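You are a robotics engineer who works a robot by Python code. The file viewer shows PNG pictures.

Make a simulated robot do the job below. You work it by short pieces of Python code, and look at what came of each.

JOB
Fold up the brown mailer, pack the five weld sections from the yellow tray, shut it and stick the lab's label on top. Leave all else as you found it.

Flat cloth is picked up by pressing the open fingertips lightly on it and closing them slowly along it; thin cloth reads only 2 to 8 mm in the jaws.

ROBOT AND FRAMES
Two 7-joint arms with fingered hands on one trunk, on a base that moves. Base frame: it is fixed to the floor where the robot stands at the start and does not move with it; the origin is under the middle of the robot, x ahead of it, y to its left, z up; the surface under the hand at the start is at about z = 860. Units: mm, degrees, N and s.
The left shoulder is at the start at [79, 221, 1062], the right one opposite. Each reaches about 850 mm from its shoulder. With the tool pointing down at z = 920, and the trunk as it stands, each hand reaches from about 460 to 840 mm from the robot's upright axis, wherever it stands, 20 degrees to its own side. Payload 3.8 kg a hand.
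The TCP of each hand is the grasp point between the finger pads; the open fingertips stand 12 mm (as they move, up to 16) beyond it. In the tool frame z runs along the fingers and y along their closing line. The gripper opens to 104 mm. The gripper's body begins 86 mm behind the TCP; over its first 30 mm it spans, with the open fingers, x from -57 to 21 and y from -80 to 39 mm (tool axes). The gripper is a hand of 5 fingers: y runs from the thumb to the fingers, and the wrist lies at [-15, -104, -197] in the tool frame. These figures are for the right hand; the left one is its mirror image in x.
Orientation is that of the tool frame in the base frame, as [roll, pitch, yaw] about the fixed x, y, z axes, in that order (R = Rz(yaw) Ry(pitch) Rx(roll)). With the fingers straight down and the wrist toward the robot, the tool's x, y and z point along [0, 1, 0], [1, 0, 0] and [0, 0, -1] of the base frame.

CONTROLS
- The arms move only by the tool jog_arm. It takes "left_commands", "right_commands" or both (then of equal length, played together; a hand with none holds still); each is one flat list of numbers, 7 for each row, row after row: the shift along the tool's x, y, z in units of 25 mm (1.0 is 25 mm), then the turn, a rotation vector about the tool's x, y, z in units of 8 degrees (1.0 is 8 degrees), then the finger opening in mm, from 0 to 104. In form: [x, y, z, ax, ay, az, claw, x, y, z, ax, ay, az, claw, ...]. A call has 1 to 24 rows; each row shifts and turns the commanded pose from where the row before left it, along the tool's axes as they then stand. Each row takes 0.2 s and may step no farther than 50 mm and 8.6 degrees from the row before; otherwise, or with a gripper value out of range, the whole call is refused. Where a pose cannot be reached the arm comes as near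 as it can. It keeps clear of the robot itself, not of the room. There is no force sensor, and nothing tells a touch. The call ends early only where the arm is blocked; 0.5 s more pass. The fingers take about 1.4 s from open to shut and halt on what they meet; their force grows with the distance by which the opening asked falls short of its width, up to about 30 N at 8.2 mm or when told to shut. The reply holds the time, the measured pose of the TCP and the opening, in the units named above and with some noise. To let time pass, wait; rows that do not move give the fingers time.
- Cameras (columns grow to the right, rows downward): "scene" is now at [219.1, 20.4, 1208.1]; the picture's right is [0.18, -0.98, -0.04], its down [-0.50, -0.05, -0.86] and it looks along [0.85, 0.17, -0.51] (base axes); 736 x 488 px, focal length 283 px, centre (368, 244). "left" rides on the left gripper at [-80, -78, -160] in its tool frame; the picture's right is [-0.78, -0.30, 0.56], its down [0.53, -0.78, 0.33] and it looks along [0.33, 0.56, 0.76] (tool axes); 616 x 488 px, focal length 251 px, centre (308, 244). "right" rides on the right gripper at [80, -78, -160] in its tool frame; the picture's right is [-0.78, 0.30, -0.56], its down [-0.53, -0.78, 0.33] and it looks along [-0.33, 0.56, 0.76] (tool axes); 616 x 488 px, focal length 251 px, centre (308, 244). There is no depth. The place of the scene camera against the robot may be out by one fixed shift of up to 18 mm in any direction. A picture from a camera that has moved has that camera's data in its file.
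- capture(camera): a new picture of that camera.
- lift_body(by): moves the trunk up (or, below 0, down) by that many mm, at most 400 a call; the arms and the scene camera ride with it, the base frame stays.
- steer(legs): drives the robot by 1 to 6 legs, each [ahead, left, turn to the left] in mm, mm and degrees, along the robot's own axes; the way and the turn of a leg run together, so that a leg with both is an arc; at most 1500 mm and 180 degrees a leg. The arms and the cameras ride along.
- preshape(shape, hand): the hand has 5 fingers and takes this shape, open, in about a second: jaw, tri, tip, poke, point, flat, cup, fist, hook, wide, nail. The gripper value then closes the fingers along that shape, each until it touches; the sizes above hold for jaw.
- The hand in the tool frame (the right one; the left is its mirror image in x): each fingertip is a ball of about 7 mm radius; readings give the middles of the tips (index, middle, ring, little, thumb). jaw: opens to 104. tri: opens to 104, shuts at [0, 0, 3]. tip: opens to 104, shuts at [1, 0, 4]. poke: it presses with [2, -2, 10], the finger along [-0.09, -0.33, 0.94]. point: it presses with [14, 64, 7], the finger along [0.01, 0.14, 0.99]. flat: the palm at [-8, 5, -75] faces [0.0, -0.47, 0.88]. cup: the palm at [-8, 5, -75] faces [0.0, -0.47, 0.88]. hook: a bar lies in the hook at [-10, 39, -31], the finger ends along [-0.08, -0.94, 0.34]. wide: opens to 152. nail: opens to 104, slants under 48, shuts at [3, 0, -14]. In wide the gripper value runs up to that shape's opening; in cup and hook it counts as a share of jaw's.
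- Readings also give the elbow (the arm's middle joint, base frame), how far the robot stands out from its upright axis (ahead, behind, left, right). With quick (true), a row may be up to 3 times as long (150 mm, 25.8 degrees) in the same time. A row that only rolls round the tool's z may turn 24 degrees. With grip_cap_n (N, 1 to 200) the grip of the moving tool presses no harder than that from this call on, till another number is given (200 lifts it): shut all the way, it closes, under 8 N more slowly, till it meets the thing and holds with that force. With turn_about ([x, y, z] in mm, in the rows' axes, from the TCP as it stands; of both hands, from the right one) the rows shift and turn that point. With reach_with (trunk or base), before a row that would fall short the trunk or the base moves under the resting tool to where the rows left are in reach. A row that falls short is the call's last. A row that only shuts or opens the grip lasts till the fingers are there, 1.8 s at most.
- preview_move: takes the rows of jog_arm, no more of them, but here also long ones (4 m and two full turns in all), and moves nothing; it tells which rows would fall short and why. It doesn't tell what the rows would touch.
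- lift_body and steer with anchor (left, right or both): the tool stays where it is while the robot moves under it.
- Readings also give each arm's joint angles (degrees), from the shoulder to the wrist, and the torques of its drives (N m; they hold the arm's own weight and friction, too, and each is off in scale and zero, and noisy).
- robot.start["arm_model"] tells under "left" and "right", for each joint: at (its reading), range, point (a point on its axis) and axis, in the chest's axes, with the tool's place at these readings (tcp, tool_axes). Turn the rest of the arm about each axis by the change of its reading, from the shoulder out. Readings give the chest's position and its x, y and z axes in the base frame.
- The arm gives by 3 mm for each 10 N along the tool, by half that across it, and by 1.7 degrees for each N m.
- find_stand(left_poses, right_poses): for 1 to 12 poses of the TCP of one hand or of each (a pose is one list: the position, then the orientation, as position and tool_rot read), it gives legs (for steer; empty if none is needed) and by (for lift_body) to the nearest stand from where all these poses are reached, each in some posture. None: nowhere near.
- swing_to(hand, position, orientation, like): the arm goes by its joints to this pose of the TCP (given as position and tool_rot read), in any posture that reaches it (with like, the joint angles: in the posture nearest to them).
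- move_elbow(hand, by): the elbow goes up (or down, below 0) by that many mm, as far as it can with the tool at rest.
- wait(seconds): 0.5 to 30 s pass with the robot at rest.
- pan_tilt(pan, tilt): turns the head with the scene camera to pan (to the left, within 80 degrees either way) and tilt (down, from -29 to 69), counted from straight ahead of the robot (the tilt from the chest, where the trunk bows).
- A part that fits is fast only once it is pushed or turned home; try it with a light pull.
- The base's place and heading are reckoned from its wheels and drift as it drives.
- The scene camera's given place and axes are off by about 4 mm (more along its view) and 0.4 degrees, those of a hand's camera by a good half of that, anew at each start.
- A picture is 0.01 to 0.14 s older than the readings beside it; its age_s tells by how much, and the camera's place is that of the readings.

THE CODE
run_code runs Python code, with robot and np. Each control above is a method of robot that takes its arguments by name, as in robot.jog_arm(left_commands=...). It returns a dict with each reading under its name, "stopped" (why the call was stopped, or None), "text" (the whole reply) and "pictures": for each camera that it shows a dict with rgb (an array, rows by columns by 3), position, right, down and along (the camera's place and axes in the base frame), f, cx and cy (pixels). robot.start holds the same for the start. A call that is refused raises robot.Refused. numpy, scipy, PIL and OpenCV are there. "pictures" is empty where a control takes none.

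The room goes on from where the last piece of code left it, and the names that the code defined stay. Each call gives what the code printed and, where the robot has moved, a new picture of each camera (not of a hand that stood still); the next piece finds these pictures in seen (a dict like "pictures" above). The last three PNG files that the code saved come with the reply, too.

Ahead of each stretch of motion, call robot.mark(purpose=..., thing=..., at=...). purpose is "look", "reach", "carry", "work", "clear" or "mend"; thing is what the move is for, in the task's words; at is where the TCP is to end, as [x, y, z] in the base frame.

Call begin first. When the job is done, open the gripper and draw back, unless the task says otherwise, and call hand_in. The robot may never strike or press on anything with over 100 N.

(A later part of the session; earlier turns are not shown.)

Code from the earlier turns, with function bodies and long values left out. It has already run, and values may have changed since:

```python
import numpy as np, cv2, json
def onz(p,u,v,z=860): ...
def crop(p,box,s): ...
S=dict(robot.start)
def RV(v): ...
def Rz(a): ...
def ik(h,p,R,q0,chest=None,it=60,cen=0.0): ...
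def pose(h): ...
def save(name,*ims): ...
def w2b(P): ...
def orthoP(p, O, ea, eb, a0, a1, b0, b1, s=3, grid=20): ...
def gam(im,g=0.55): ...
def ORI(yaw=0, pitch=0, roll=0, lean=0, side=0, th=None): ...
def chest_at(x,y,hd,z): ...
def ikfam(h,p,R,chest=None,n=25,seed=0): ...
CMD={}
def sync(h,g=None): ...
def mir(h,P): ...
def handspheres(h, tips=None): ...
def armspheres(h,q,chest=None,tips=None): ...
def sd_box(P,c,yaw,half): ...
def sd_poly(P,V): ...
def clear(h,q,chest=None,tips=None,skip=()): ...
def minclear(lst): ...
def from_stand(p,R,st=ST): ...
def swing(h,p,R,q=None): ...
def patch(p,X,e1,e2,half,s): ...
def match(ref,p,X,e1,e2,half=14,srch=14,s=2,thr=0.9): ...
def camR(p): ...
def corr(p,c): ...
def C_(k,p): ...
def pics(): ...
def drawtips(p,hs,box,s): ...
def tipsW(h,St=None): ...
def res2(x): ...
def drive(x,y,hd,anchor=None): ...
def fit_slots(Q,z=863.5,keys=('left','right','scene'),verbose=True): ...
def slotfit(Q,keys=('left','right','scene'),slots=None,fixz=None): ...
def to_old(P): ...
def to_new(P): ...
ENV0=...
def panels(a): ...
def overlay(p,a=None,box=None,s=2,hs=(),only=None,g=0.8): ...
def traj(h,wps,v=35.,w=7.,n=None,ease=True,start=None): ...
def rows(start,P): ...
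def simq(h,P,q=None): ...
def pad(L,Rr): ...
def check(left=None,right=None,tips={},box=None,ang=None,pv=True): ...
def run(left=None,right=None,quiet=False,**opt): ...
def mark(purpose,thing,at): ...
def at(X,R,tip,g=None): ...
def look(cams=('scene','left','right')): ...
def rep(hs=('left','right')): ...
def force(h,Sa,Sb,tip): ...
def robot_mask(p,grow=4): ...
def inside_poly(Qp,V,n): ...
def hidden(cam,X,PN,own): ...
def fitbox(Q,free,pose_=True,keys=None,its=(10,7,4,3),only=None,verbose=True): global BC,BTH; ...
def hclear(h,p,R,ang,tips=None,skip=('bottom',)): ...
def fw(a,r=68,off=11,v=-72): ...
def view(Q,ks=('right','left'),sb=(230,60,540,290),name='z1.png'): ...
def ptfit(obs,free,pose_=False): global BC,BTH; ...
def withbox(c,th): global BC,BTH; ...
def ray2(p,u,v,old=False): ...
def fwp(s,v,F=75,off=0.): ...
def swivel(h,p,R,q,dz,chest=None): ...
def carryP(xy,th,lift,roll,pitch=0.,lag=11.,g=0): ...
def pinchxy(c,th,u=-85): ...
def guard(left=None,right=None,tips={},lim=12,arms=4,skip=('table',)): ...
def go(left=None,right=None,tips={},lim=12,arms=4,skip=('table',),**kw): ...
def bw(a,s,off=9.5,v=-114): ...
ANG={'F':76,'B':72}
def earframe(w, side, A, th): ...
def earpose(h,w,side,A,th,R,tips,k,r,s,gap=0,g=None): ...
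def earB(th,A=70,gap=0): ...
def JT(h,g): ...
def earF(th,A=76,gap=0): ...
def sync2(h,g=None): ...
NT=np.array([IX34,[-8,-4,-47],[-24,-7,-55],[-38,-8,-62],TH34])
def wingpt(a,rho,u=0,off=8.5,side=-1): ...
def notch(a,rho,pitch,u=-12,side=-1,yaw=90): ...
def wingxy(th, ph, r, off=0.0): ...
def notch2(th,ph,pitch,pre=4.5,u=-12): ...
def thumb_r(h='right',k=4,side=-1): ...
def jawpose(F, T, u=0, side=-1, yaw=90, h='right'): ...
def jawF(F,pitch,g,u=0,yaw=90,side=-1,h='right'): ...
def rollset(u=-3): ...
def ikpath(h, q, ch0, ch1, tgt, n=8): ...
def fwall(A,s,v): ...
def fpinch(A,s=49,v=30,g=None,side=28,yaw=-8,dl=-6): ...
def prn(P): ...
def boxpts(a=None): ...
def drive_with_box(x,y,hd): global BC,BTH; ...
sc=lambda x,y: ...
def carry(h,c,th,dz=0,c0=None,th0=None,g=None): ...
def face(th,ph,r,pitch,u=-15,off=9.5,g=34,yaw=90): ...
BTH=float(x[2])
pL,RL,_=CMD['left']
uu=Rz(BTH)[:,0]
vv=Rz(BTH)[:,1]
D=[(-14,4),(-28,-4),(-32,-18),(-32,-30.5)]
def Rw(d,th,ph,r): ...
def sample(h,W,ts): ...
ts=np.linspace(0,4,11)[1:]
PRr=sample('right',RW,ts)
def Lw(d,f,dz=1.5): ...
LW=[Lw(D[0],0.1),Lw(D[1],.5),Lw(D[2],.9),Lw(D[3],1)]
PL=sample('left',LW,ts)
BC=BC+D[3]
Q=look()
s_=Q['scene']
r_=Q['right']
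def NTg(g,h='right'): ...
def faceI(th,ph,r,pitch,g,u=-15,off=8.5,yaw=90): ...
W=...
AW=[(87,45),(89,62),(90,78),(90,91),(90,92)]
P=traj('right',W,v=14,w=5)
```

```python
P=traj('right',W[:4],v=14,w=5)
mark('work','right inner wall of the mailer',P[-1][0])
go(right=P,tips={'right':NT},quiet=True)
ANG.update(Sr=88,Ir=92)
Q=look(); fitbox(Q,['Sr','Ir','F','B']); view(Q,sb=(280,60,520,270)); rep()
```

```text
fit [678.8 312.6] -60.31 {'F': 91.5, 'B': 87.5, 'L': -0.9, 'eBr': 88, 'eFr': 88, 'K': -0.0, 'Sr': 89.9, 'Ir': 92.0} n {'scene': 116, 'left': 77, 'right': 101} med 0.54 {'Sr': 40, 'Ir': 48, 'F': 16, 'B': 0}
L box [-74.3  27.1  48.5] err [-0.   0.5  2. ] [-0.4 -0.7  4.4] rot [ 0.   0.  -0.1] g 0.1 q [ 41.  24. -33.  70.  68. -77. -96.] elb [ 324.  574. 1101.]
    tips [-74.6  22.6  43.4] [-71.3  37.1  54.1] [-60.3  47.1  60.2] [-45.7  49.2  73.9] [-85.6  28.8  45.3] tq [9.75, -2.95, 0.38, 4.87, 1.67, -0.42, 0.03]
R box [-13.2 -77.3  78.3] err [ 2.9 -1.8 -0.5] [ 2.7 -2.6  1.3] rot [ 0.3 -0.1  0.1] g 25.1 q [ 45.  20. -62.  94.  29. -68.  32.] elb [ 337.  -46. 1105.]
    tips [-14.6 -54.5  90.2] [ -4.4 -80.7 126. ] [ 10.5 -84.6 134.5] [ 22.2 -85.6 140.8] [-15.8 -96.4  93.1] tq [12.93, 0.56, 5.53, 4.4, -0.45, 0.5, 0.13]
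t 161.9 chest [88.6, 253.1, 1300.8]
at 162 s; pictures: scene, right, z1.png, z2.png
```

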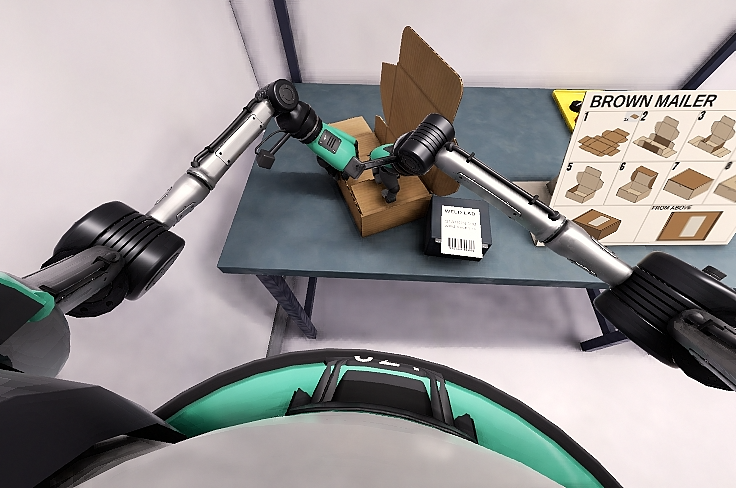

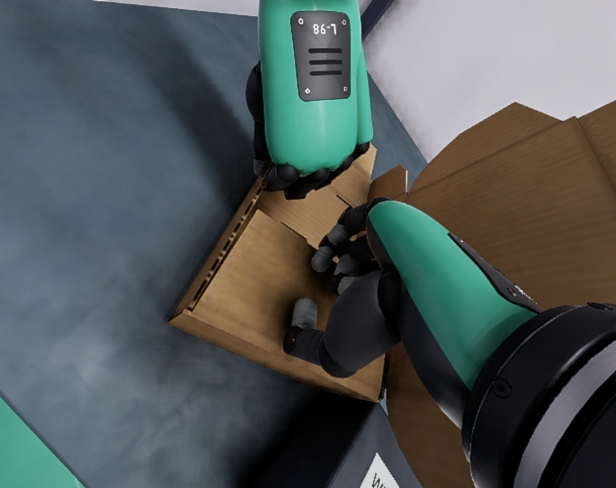

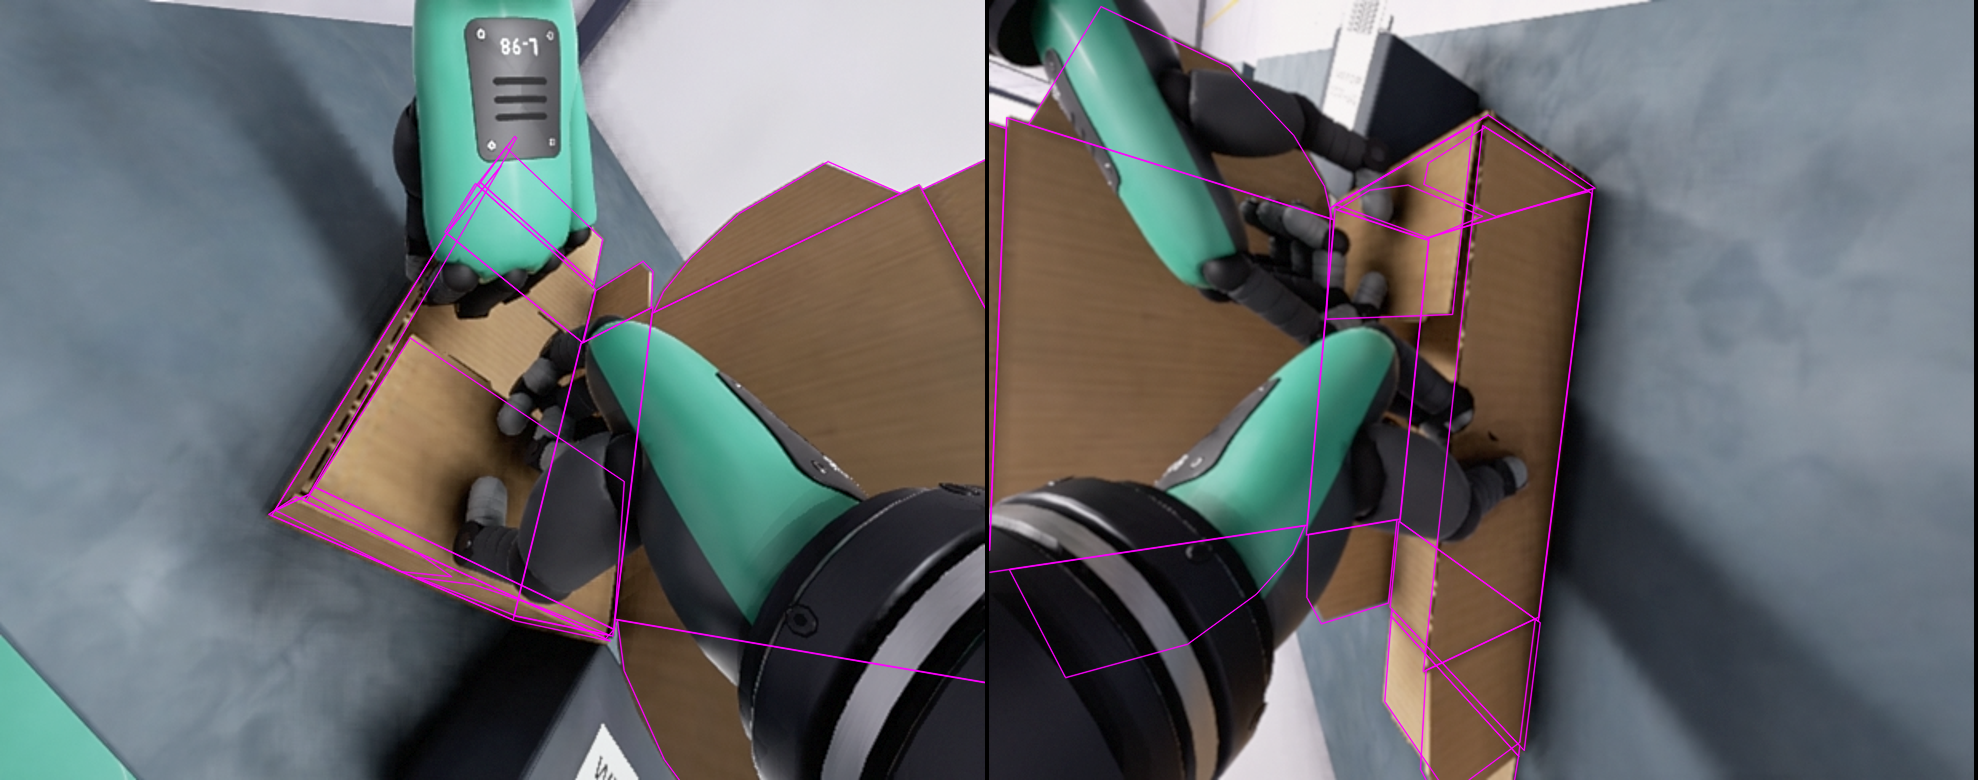

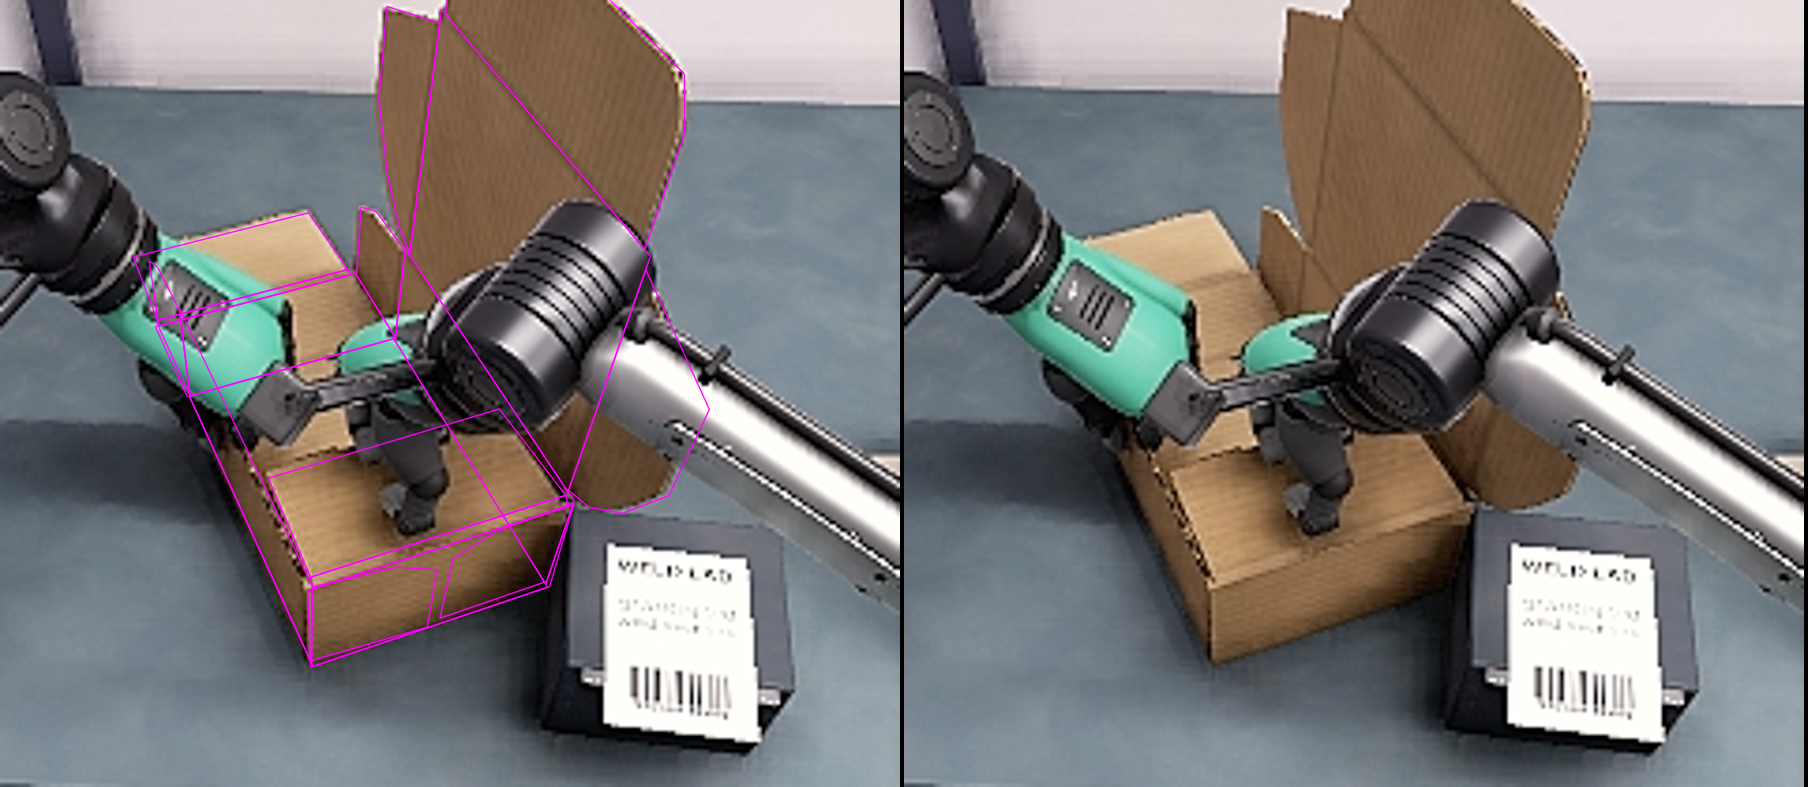

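```python
sync2('right',25.)
W=[faceI(90,92,56,-6,38,u=-13,off=11.5),faceI(90,94,45,-8,52,u=-13,off=11.5)]
P=traj('right',W,v=8,w=3)
print(len(P),[w2b(P[-1][0]+P[-1][1]@t) for t in NTg(52)[[0,4]]])
check(right=P,tips={'right':NTg(48)},pv=False)
mark('work','right inner wall of the mailer',P[-1][0])
go(right=P+[P[-1]],tips={'right':NTg(48)},quiet=True)
Q=look(); fitbox(Q,['Sr','Ir','F','B']); view(Q,sb=None); rep(('right',)); print(S['right_fingertips'])
```

```text
6 [array([-13. , -72.1,  92.8]), array([ -13.5, -136.7,  102. ])]
right 6 rows; ikerr 0.0 margin [112.  43.  86.  48. 129.  40. 140.] q end [ 46.  22. -61.  96.  35. -75.  31.] elbow [ 338.  -51. 1113.]
    {'table': (87, 'f0', 0), 'printer': (60, 'thumb', 5), 'label': (76, 'thumb', 5), 'card': (237, 'fore', 1), 'wall': (387, 'cam', 0)}
    arms apart (24, 'palm', 'f0', 0)
fit [678.5 313.1] -60.39 {'F': 91.6, 'B': 87.5, 'L': -0.9, 'eBr': 88, 'eFr': 88, 'K': -0.0, 'Sr': 90.5, 'Ir': 94.3} n {'scene': 121, 'left': 75, 'right': 91} med 0.49 {'Sr': 32, 'Ir': 51, 'F': 10, 'B': 0}
R box [ -11.  -104.5   82.3] err [ 0.   2.9 -1.7] [-0.7  0.4  0.4] rot [0.1 0.2 0.2] g 52.1 q [ 47.  22. -62.  96.  36. -75.  31.] elb [ 343.  -51. 1112.]
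    tips [-11.  -67.5  87.5] [  -1.3 -101.9  129.9] [  13.  -104.2  138.8] [  25.  -103.6  144.6] [ -11.8 -136.3   98.7] tq [12.99, 0.12, 5.06, 3.66, -0.03, 0.05, 0.04]
t 163.8 chest [88.9, 253.2, 1300.5]
[[-0.2, 36.0, -10.3], [-9.6, -4.0, -47.5], [-23.9, -7.6, -56.1], [-35.8, -7.8, -62.0], [1.0, -33.7, -11.9]]
at 164 s; pictures: scene, right, z1.png
```

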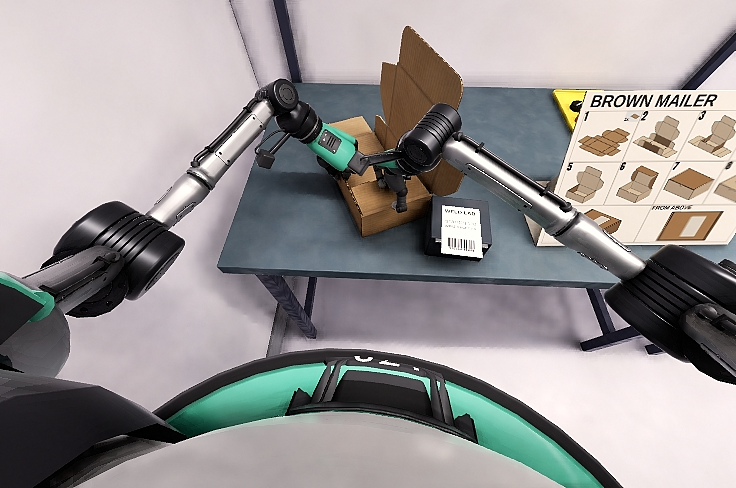

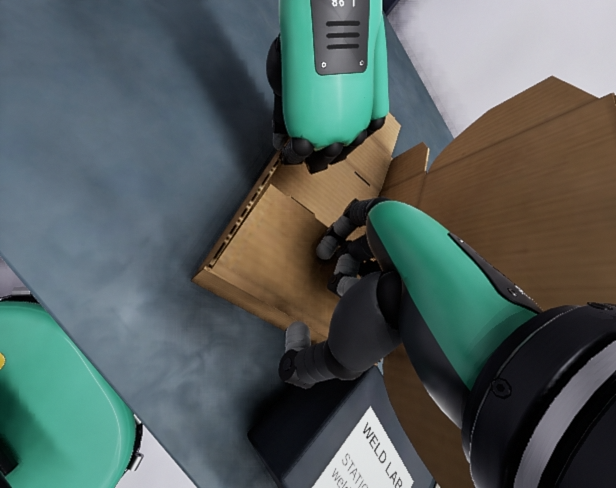

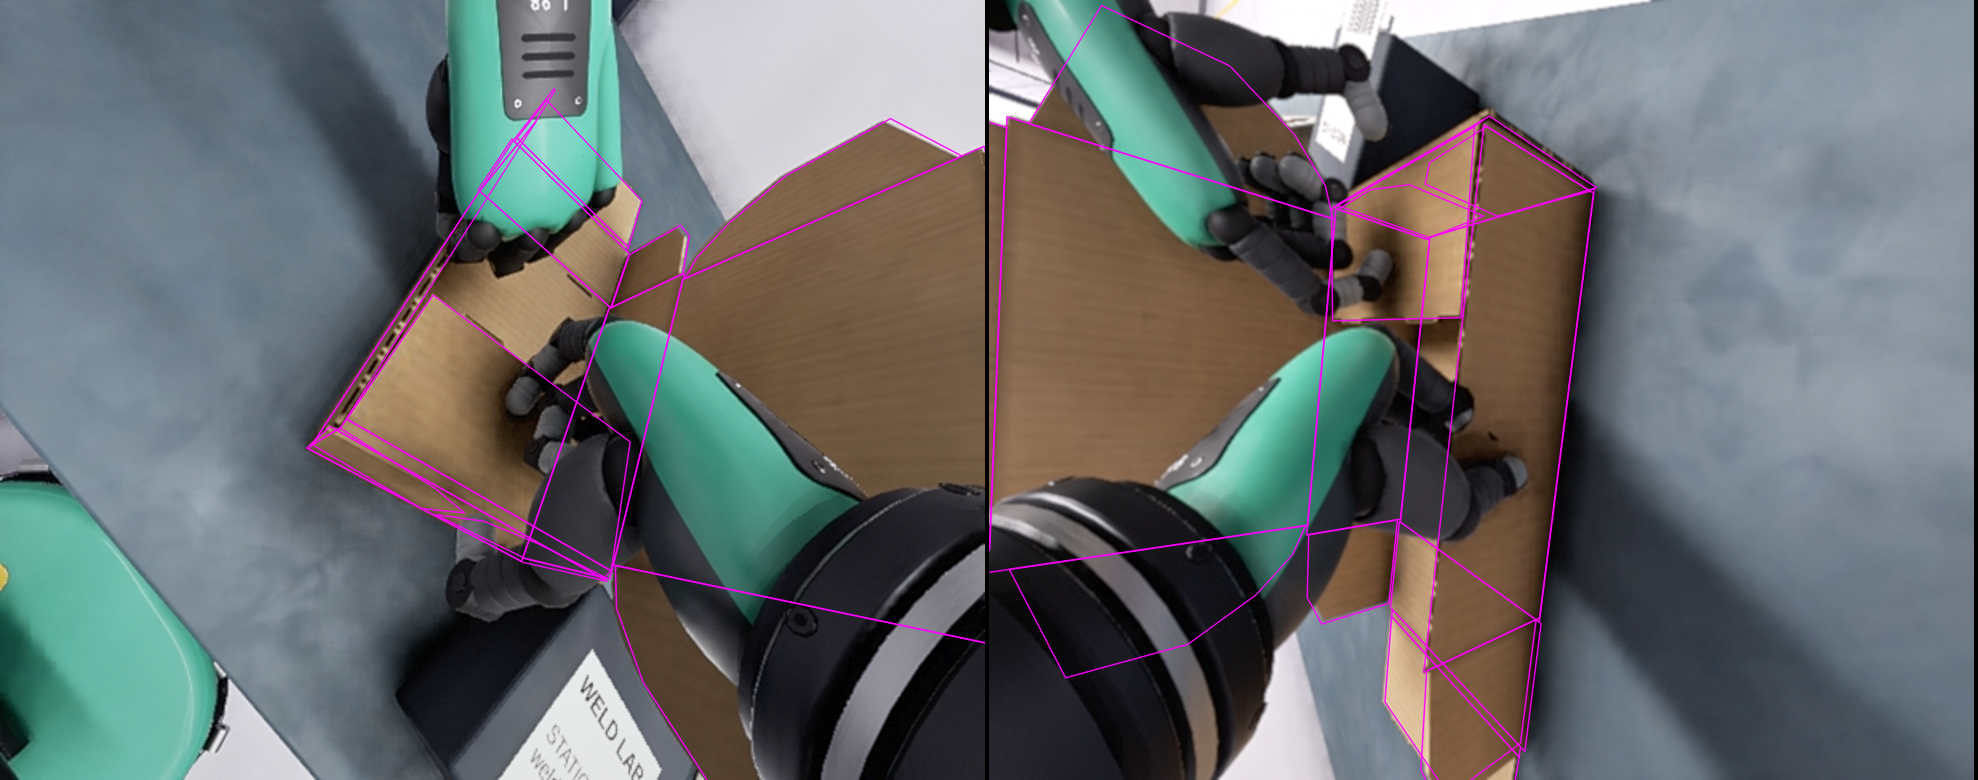

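```python
def nailpose(F,T,u=-12,h='right',side=-1,yaw=90):
    F=np.array(F,float);T=np.array(T,float); d=F-T; g=max(0,np.linalg.norm(d)-13.3); pitch=np.degrees(np.arctan2(d[1],d[0]))
    return at((u,side*(122.5-F[0]),F[1]),ORI(yaw,pitch),NTg(g,h)[0],g)
W=[nailpose((47.2,72.6),(-12,75)),nailpose((35,59),(-10.5,59)),nailpose((22.4,57.5),(-9.5,57.5))]
P=traj('right',W,v=8,w=3)
check(right=P,tips={'right':NTg(30)},pv=False)
mark('work','right inner wall of the mailer',P[-1][0])
Sa=dict(S)
go(right=P+[P[-1]],tips={'right':NTg(30)},quiet=True,grip_cap_n=15)
ANG.update(Ir=163)
Q=look(); fitbox(Q,['Sr','Ir','F','B']); view(Q,sb=None); rep(); print(S['right_fingertips'])
```

```text
right 7 rows; ikerr 0.0 margin [106.  45.  83.  44. 129.  41. 137.] q end [ 40.  27. -64. 100.  26. -63.  35.] elbow [ 309.  -76. 1095.]
    {'table': (52, 'f0', 5), 'printer': (31, 'f3', 6), 'label': (47, 'f3', 6), 'card': (238, 'fore', 0), 'wall': (394, 'cam', 0)}
    arms apart (42, 'palm', 'f0', 0)
fit [679.7 314.4] -60.48 {'F': 91.8, 'B': 87.1, 'L': -0.9, 'eBr': 88, 'eFr': 88, 'K': -0.0, 'Sr': 87.0, 'Ir': 136.7} n {'scene': 104, 'left': 55, 'right': 67} med 0.69 {'Sr': 28, 'Ir': 5, 'F': 6, 'B': 0}
L box [-72.3  25.6  47.4] err [0.1 0.6 1.8] [ 1.2 -0.2  2.3] rot [-0.  -0.  -0.2] g 0.1 q [ 41.  24. -33.  70.  68. -77. -96.] elb [ 322.  577. 1104.]
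    tips [-72.6  20.8  41.3] [-68.5  35.9  53.1] [-58.4  45.7  59.1] [-43.9  47.8  72.8] [-83.7  27.3  44.1] tq [10.15, -2.15, 0.44, 4.01, 1.17, -0.31, 0.01]
R box [  -9.3 -112.8   45.4] err [0.3 5.8 2.8] [0.6 3.8 1.9] rot [-0.2  0.3 -0. ] g 30.4 q [ 40.  26. -63. 100.  26. -64.  34.] elb [ 312.  -75. 1094.]
    tips [-11.8 -91.3  59.9] [   0.7 -115.    97.6] [  15.  -118.1  105.5] [  28.6 -120.2  111. ] [ -10.1 -135.9   61.9] tq [6.64, 2.18, 1.26, 3.17, 1.08, -1.51, -0.03]
t 165.9 chest [90.4, 252.8, 1298.7]
[[2.5, 21.4, -14.6], [-9.8, -2.4, -52.3], [-24.0, -5.5, -60.3], [-37.6, -7.7, -65.8], [0.9, -23.2, -16.5]]
at 166 s; pictures: scene, right, z1.png
```

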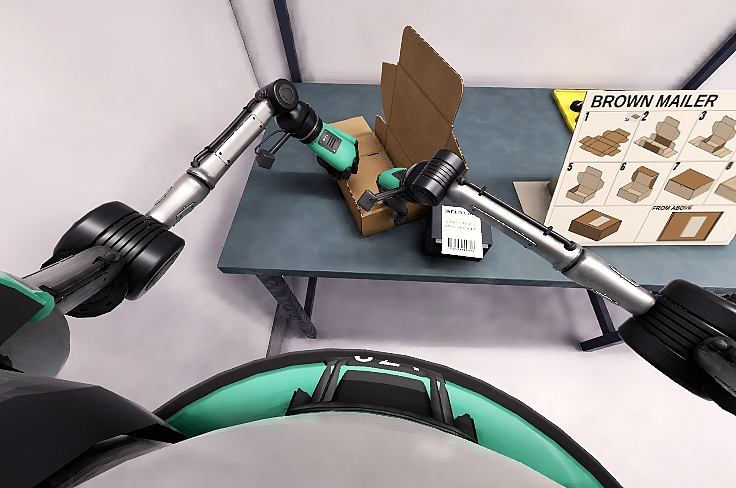

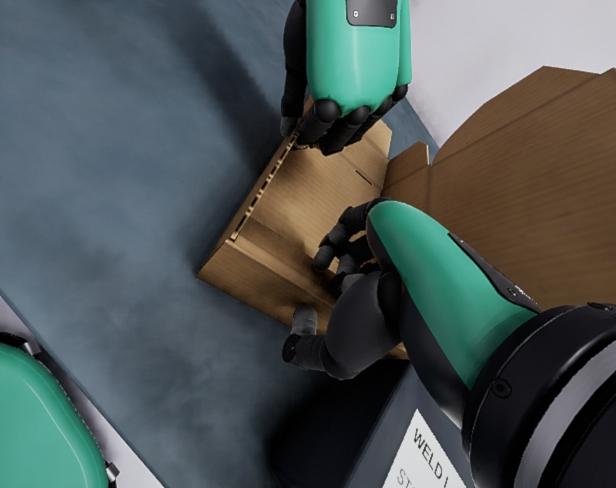

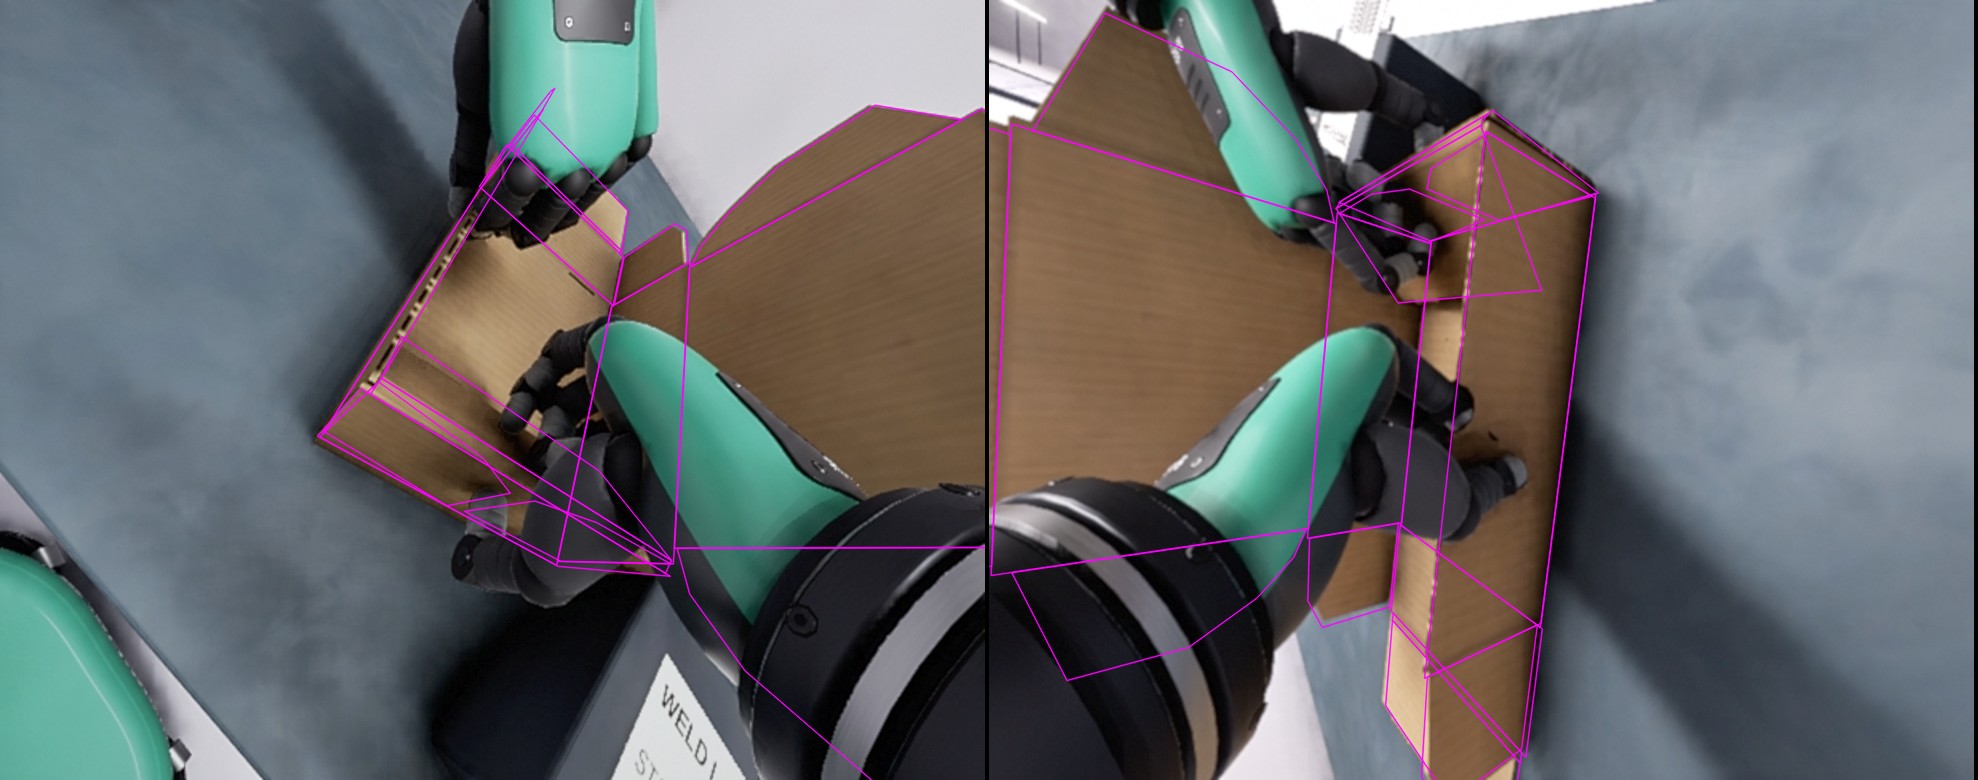

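```python
print(force('right',S,Sa,np.array([0,10,-25.])))
save('z1.png',gam(crop(Q['right'],(190,190,350,350),6),.5),gam(crop(Q['left'],(200,50,390,220),5.2),.5))
save('z2.png',gam(crop(Q['scene'],(335,160,445,245),10),.6))
```

```text
(array([1.1, 9.1, 4.4]), array([-1.2,  0.5,  0.1,  0.3, -0.1,  0. ,  0.1]))
at 166 s; pictures: z1.png, z2.png
```

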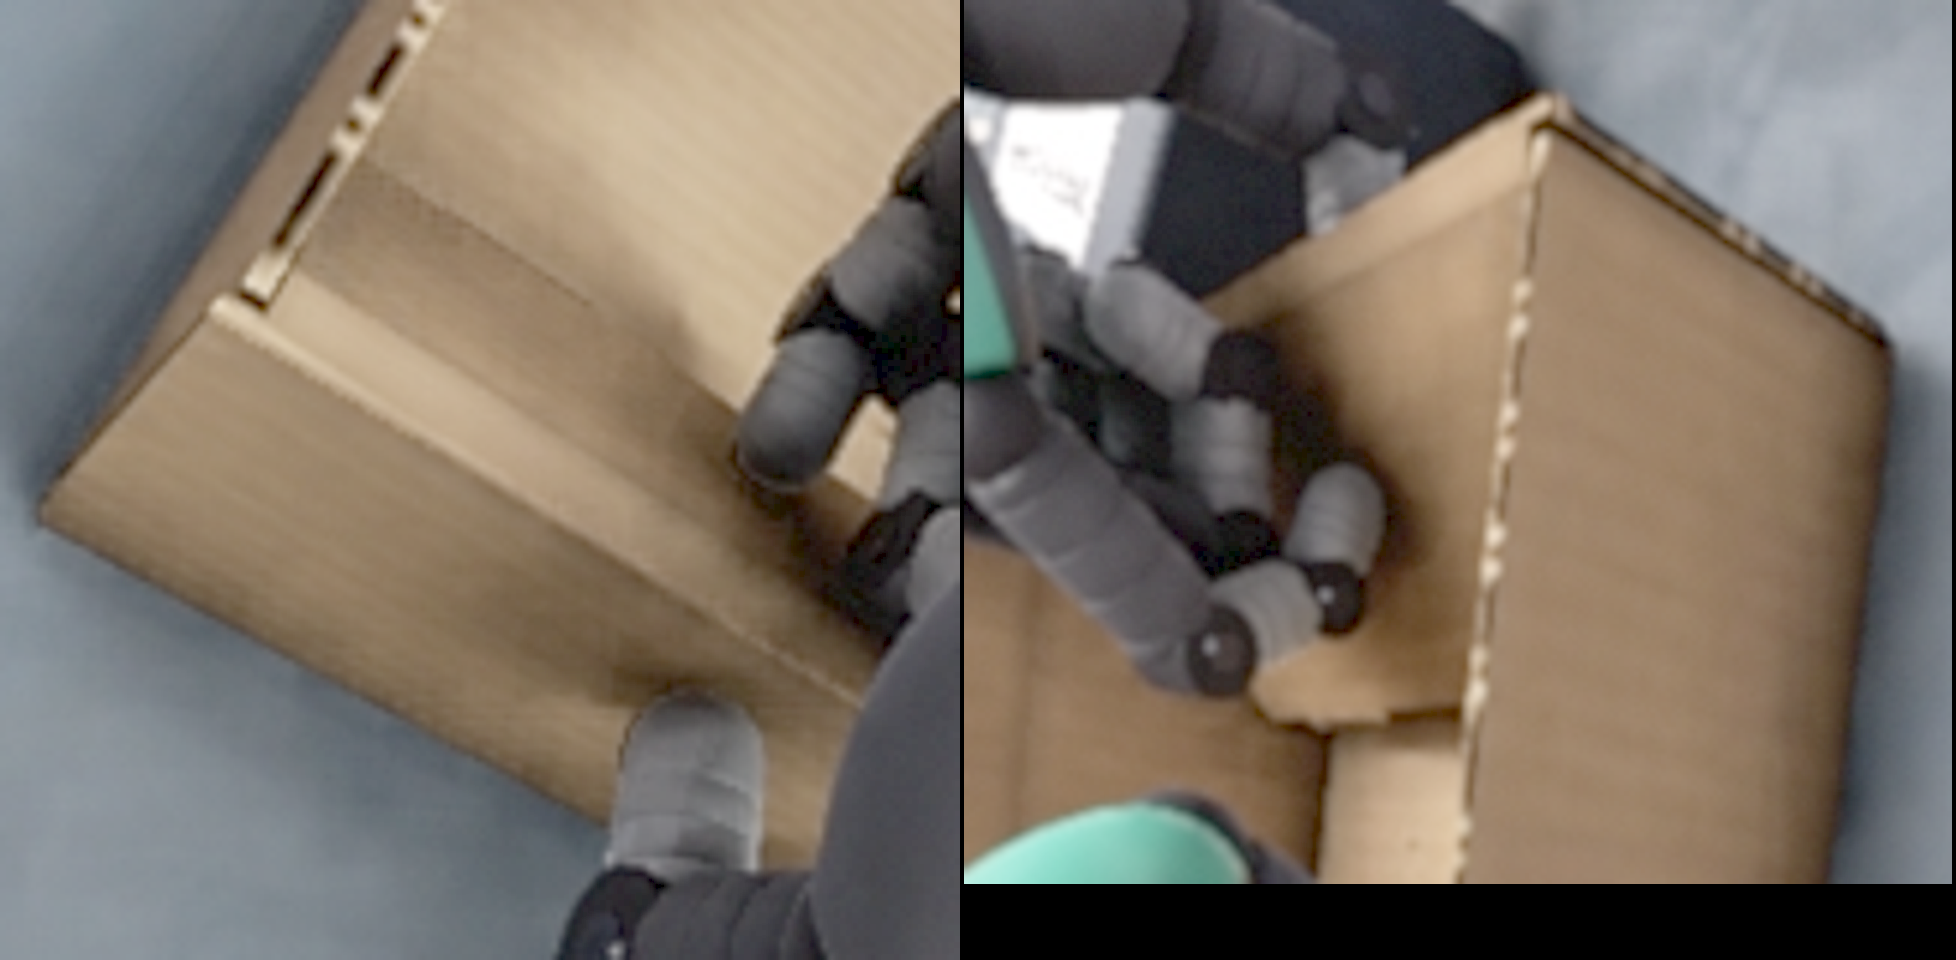

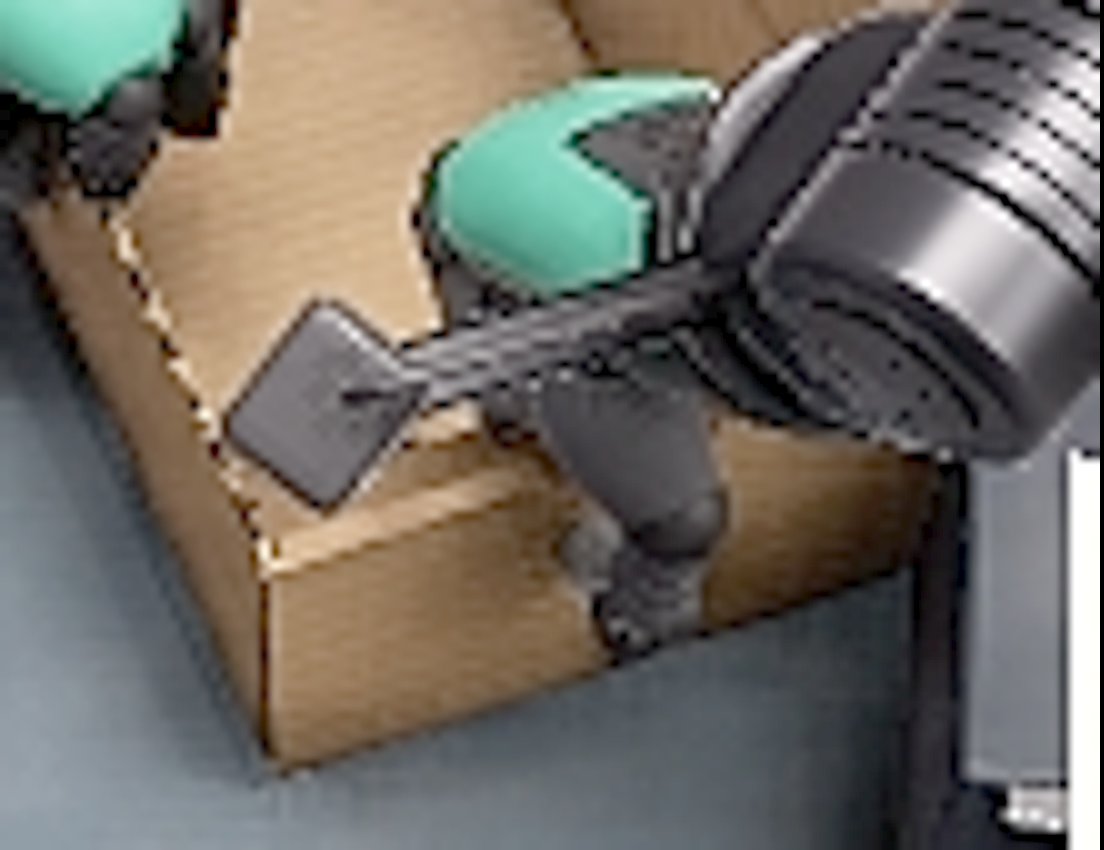

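```python
p,R,g=CMD['right']; Sb=dict(S)
P=[(p+np.array([0,0,2.]),R,10.),(p+np.array([0,0,4.])+Rz(BTH)@[0,-1.,0],R,0.),(p+np.array([0,0,4.])+Rz(BTH)@[0,-2.,0],R,0.)]
mark('work','right inner wall of the mailer',P[-1][0])
run(right=P+[P[-1]]*2,quiet=True,grip_cap_n=26)
Q=look(); rep(); print(S['right_fingertips'])
save('z1.png',gam(crop(Q['right'],(190,190,350,350),6),.5),gam(crop(Q['left'],(200,50,390,220),5.2),.5))
```

```text
L box [-73.1  25.8  47.3] err [-0.2  0.6  1.9] [-0.   0.2  2.2] rot [-0.   0.1 -0.3] g 0.1 q [ 41.  24. -33.  70.  68. -77. -96.] elb [ 322.  577. 1104.]
    tips [-72.1  21.1  41. ] [-69.3  36.1  53. ] [-59.1  45.8  59.1] [-44.6  47.9  72.7] [-84.3  27.   43.5] tq [10.01, -2.45, 0.62, 4.05, 1.19, 0.03, -0.02]
R box [  -9.  -114.9   47.7] err [1.  5.1 1.1] [0.5 4.3 0.3] rot [-0.3  0.2  0.2] g 25.1 q [ 40.  26. -63. 100.  26. -64.  34.] elb [ 314.  -76. 1092.]
    tips [-12.  -95.7  61.4] [   0.1 -116.8   97.3] [  16.1 -120.3  107.1] [  27.3 -122.6  112. ] [ -11.1 -135.1   63.5] tq [6.52, 2.56, 1.07, 4.24, 1.41, -1.63, 0.0]
t 167.1 chest [90.7, 253.0, 1298.7]
[[2.9, 19.1, -13.8], [-8.9, -2.2, -49.6], [-24.9, -5.8, -59.4], [-36.1, -8.2, -64.4], [2.2, -20.3, -15.7]]
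at 167 s; pictures: scene, right, z1.png
```

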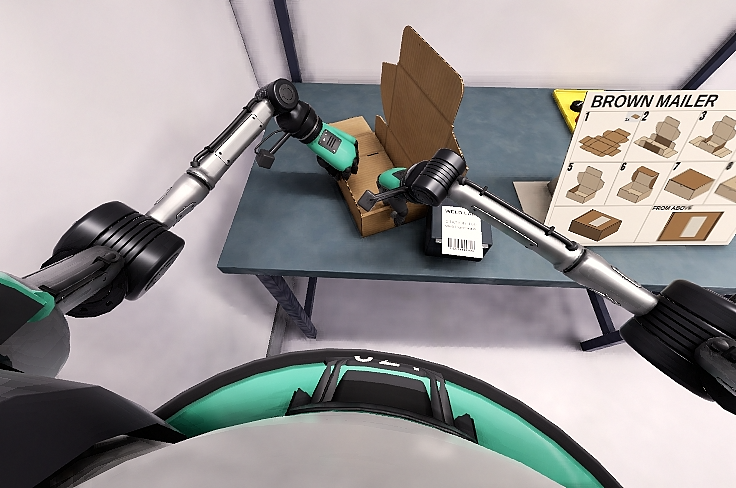

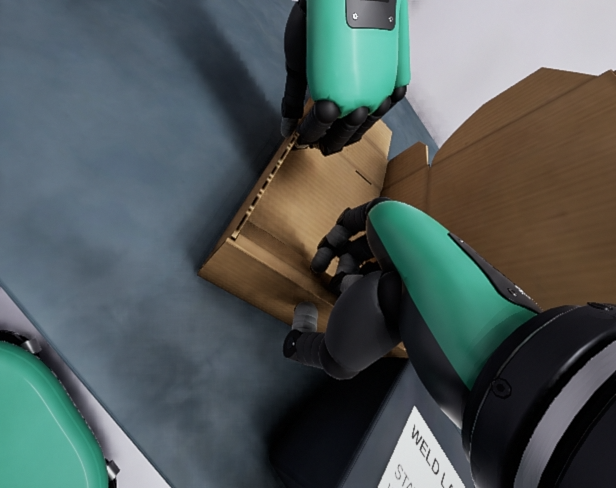

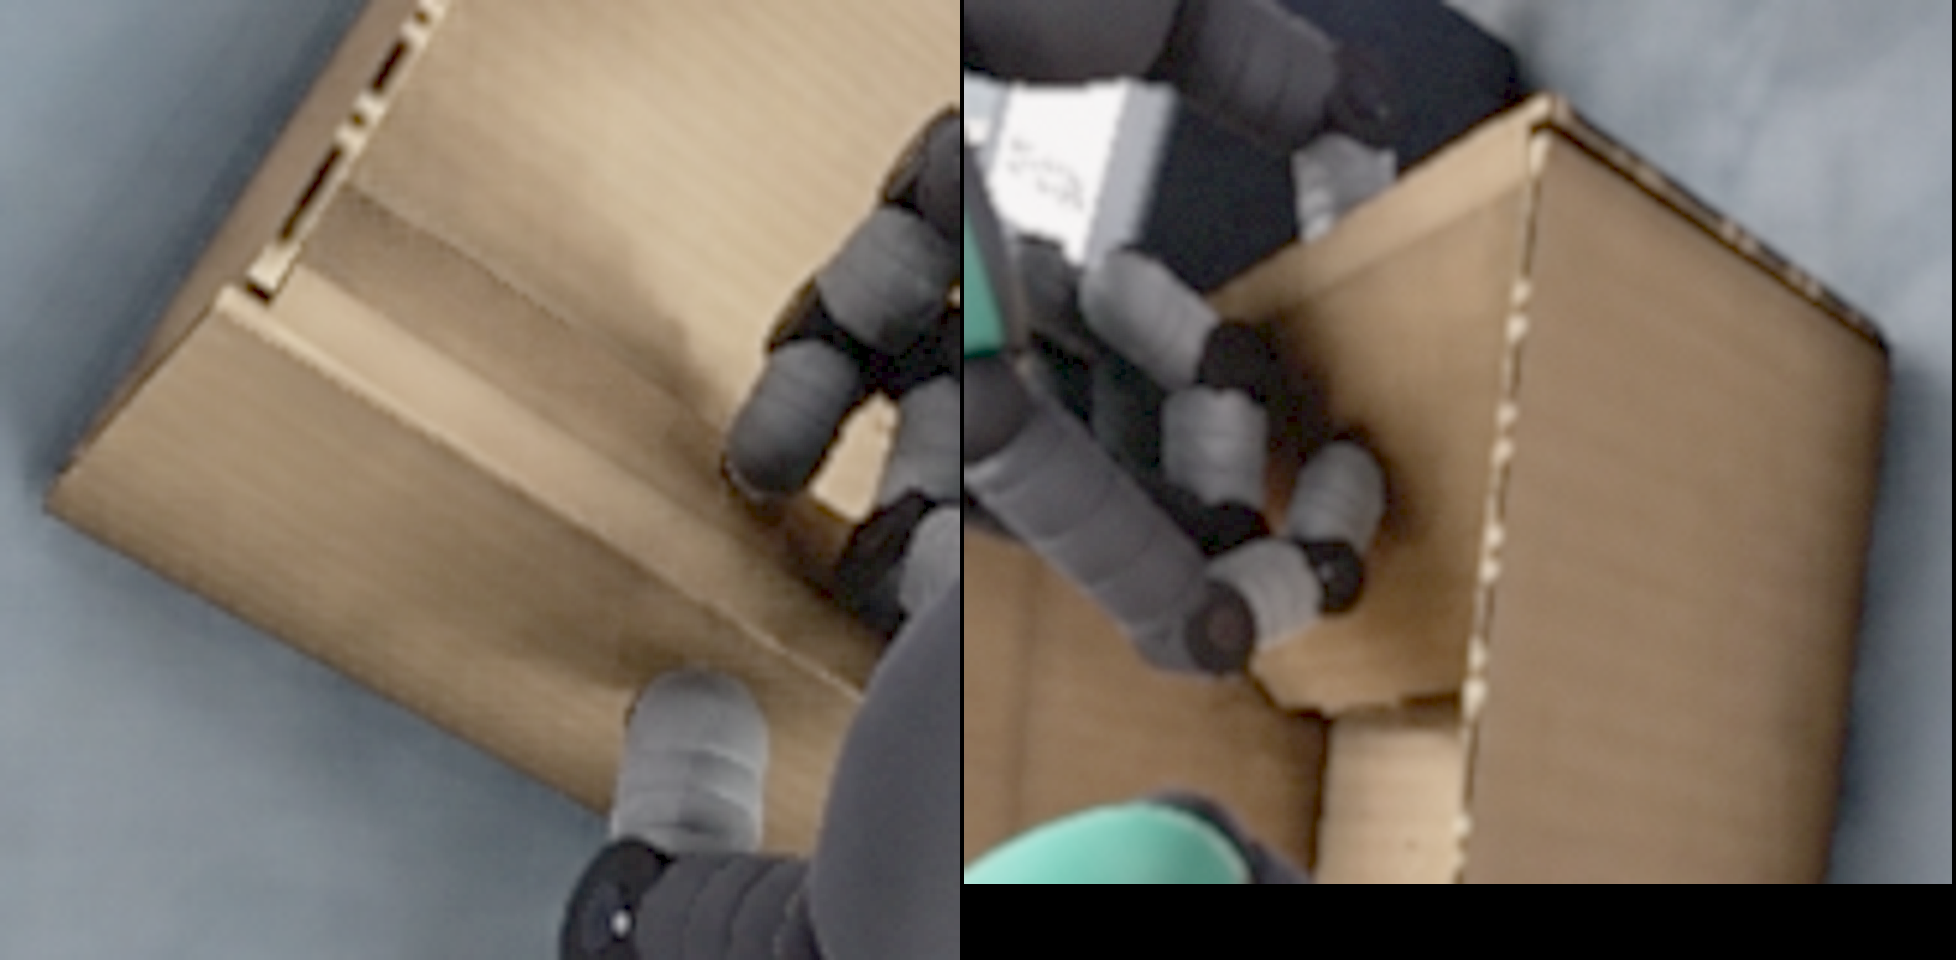

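```python
ANG.update(Sr=88,Ir=145); 
RW=[nailpose((35,61),(-11,62),u=-8),nailpose((44,70),(-11,70),u=2),nailpose((50,76.5),(-11,74),u=10)]
print([w[2] for w in RW])
A3=dict(ANG,Sr=90,Ir=108)
qR=simq('right',traj('right',RW,v=10))[-1][0]; CR,rR,nR=armspheres('right',qR,tips=NTg(48))
print('right vs box',hclear('right',RW[-1][0],RW[-1][1],A3,NTg(48)))
JL=JT('left',0)
qL0=np.array(S['left_joint angles'])
out=[]
for yaw in(-40,-20,0,20):
  for pitch in(8,18,28):
    for side in(-15,0,12):
      for u in(-48,-56):
        c=wingxy(90,108,50,8.5); w=at((u,-122.5+c[0],c[1]),ORI(yaw,pitch,side=side),JL[4],0)
        q,e,a,pts=ik('left',w[0],w[1],qL0); C,r,n=armspheres('left',q,tips=JL)
        D=np.linalg.norm(C[:,None]-CR[None],axis=2)-r[:,None]-rR[None]
        hc=hclear('left',w[0],w[1],A3,JL); ir=hc.pop('Ir')
        out.append((round(D.min()),min([v[0] for v in hc.values()]+[25]),ir,yaw,pitch,side,u,round(e),round(pts[3][1]),q.round().tolist(),hc))
for o in sorted([o for o in out if o[1]>=4 and o[2][0]>=0 and o[7]<1],key=lambda o:-min(o[0],o[1]*3))[:10]: print(o)
```

```text
[np.float64(32.71086828130936), np.float64(41.7), np.float64(47.75120801425636)]
right vs box {'L': (19, 'palm'), 'eFr': (15, 'thumb'), 'eBr': (6, 'thumb'), 'Sr': (4, 'thumb'), 'spr': (6, 'thumb'), 'Ir': (0, 'f0'), 'Dr': (20, 'palm')}
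(19, 7, (1, 'thumb'), 20, 18, -15, -56, 0, 578, [15.0, 23.0, -20.0, 101.0, 52.0, -61.0, -13.0], {'F': (7, 'thumb')})
(18, 6, (1, 'thumb'), 0, 18, -15, -56, 0, 576, [22.0, 22.0, -19.0, 89.0, 73.0, -68.0, -40.0], {'F': (6, 'thumb')})
(17, 7, (1, 'thumb'), 0, 28, -15, -48, 0, 569, [16.0, 20.0, -15.0, 89.0, 80.0, -62.0, -48.0], {'F': (7, 'thumb')})
(17, 7, (1, 'thumb'), 20, 18, 0, -56, 0, 573, [9.0, 22.0, -20.0, 109.0, 38.0, -54.0, -17.0], {'F': (7, 'thumb')})
(16, 9, (1, 'thumb'), 20, 28, -15, -48, 0, 570, [8.0, 21.0, -16.0, 103.0, 54.0, -50.0, -20.0], {'F': (9, 'thumb')})
(15, 6, (1, 'thumb'), -20, 18, -15, -56, 0, 560, [31.0, 19.0, -20.0, 72.0, 86.0, -81.0, -62.0], {'F': (6, 'thumb')})
(15, 7, (1, 'thumb'), 0, 18, 0, -56, 0, 587, [17.0, 25.0, -21.0, 99.0, 64.0, -60.0, -42.0], {'F': (7, 'thumb')})
(15, 6, (1, 'thumb'), 0, 18, 12, -56, 0, 592, [12.0, 26.0, -23.0, 106.0, 54.0, -54.0, -44.0], {'F': (6, 'thumb')})
(15, 7, (1, 'thumb'), 0, 28, 0, -48, 0, 579, [12.0, 23.0, -17.0, 97.0, 73.0, -54.0, -54.0], {'F': (7, 'thumb')})
(15, 7, (1, 'thumb'), 0, 28, 12, -48, 0, 585, [8.0, 24.0, -18.0, 103.0, 67.0, -48.0, -59.0], {'F': (7, 'thumb')})
at 167 s; pictures: none, as the robot has not moved
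```

```python
sync2('right',25.)
p,R,g=CMD['right']; CMD['right']=(p+Rz(BTH)@[0,-2.5,-0.5],R,g)
PR=traj('right',RW,v=10,w=3)
mark('mend','right inner wall of the mailer',PR[-1][0])
go(right=PR,tips={'right':NTg(40)},quiet=True,grip_cap_n=200)
ANG.update(Sr=88,Ir=112)
Q=look(); fitbox(Q,['Sr','Ir','F','B']); view(Q,sb=None); rep()
```

```text
fit [679.6 314.3] -60.42 {'F': 91.3, 'B': 86.9, 'L': -0.9, 'eBr': 88, 'eFr': 88, 'K': -0.0, 'Sr': 90.5, 'Ir': 109.7} n {'scene': 107, 'left': 64, 'right': 85} med 0.52 {'Sr': 29, 'Ir': 28, 'F': 13, 'B': 0}
L box [-73.3  25.8  47.4] err [-0.3  0.4  1.9] [-0.2 -0.1  2.4] rot [ 0.   0.3 -0.2] g 0.1 q [ 41.  24. -33.  70.  68. -77. -96.] elb [ 322.  577. 1104.]
    tips [-72.3  21.2  41. ] [-69.5  36.1  53.1] [-59.2  45.8  59.1] [-44.7  47.9  72.7] [-84.5  27.   43.6] tq [9.82, -2.98, 0.78, 4.64, 1.59, -0.32, -0.04]
R box [   9.7 -103.8   59. ] err [-1.7 -1.5 -1.6] [-1.7 -1.8 -1.9] rot [-0.2 -0.1 -0.1] g 48.2 q [ 41.  28. -61. 100.  27. -62.  33.] elb [ 314.  -80. 1100.]
    tips [  9.4 -69.5  74. ] [  19.1 -108.2  106.1] [  34.2 -112.1  114.2] [  45.8 -113.9  121.4] [   9.4 -138.5   71.6] tq [12.93, 0.85, 5.68, 4.29, -0.3, 0.42, 0.12]
t 168.6 chest [89.8, 253.2, 1299.0]
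at 169 s; pictures: scene, right, z1.png
```

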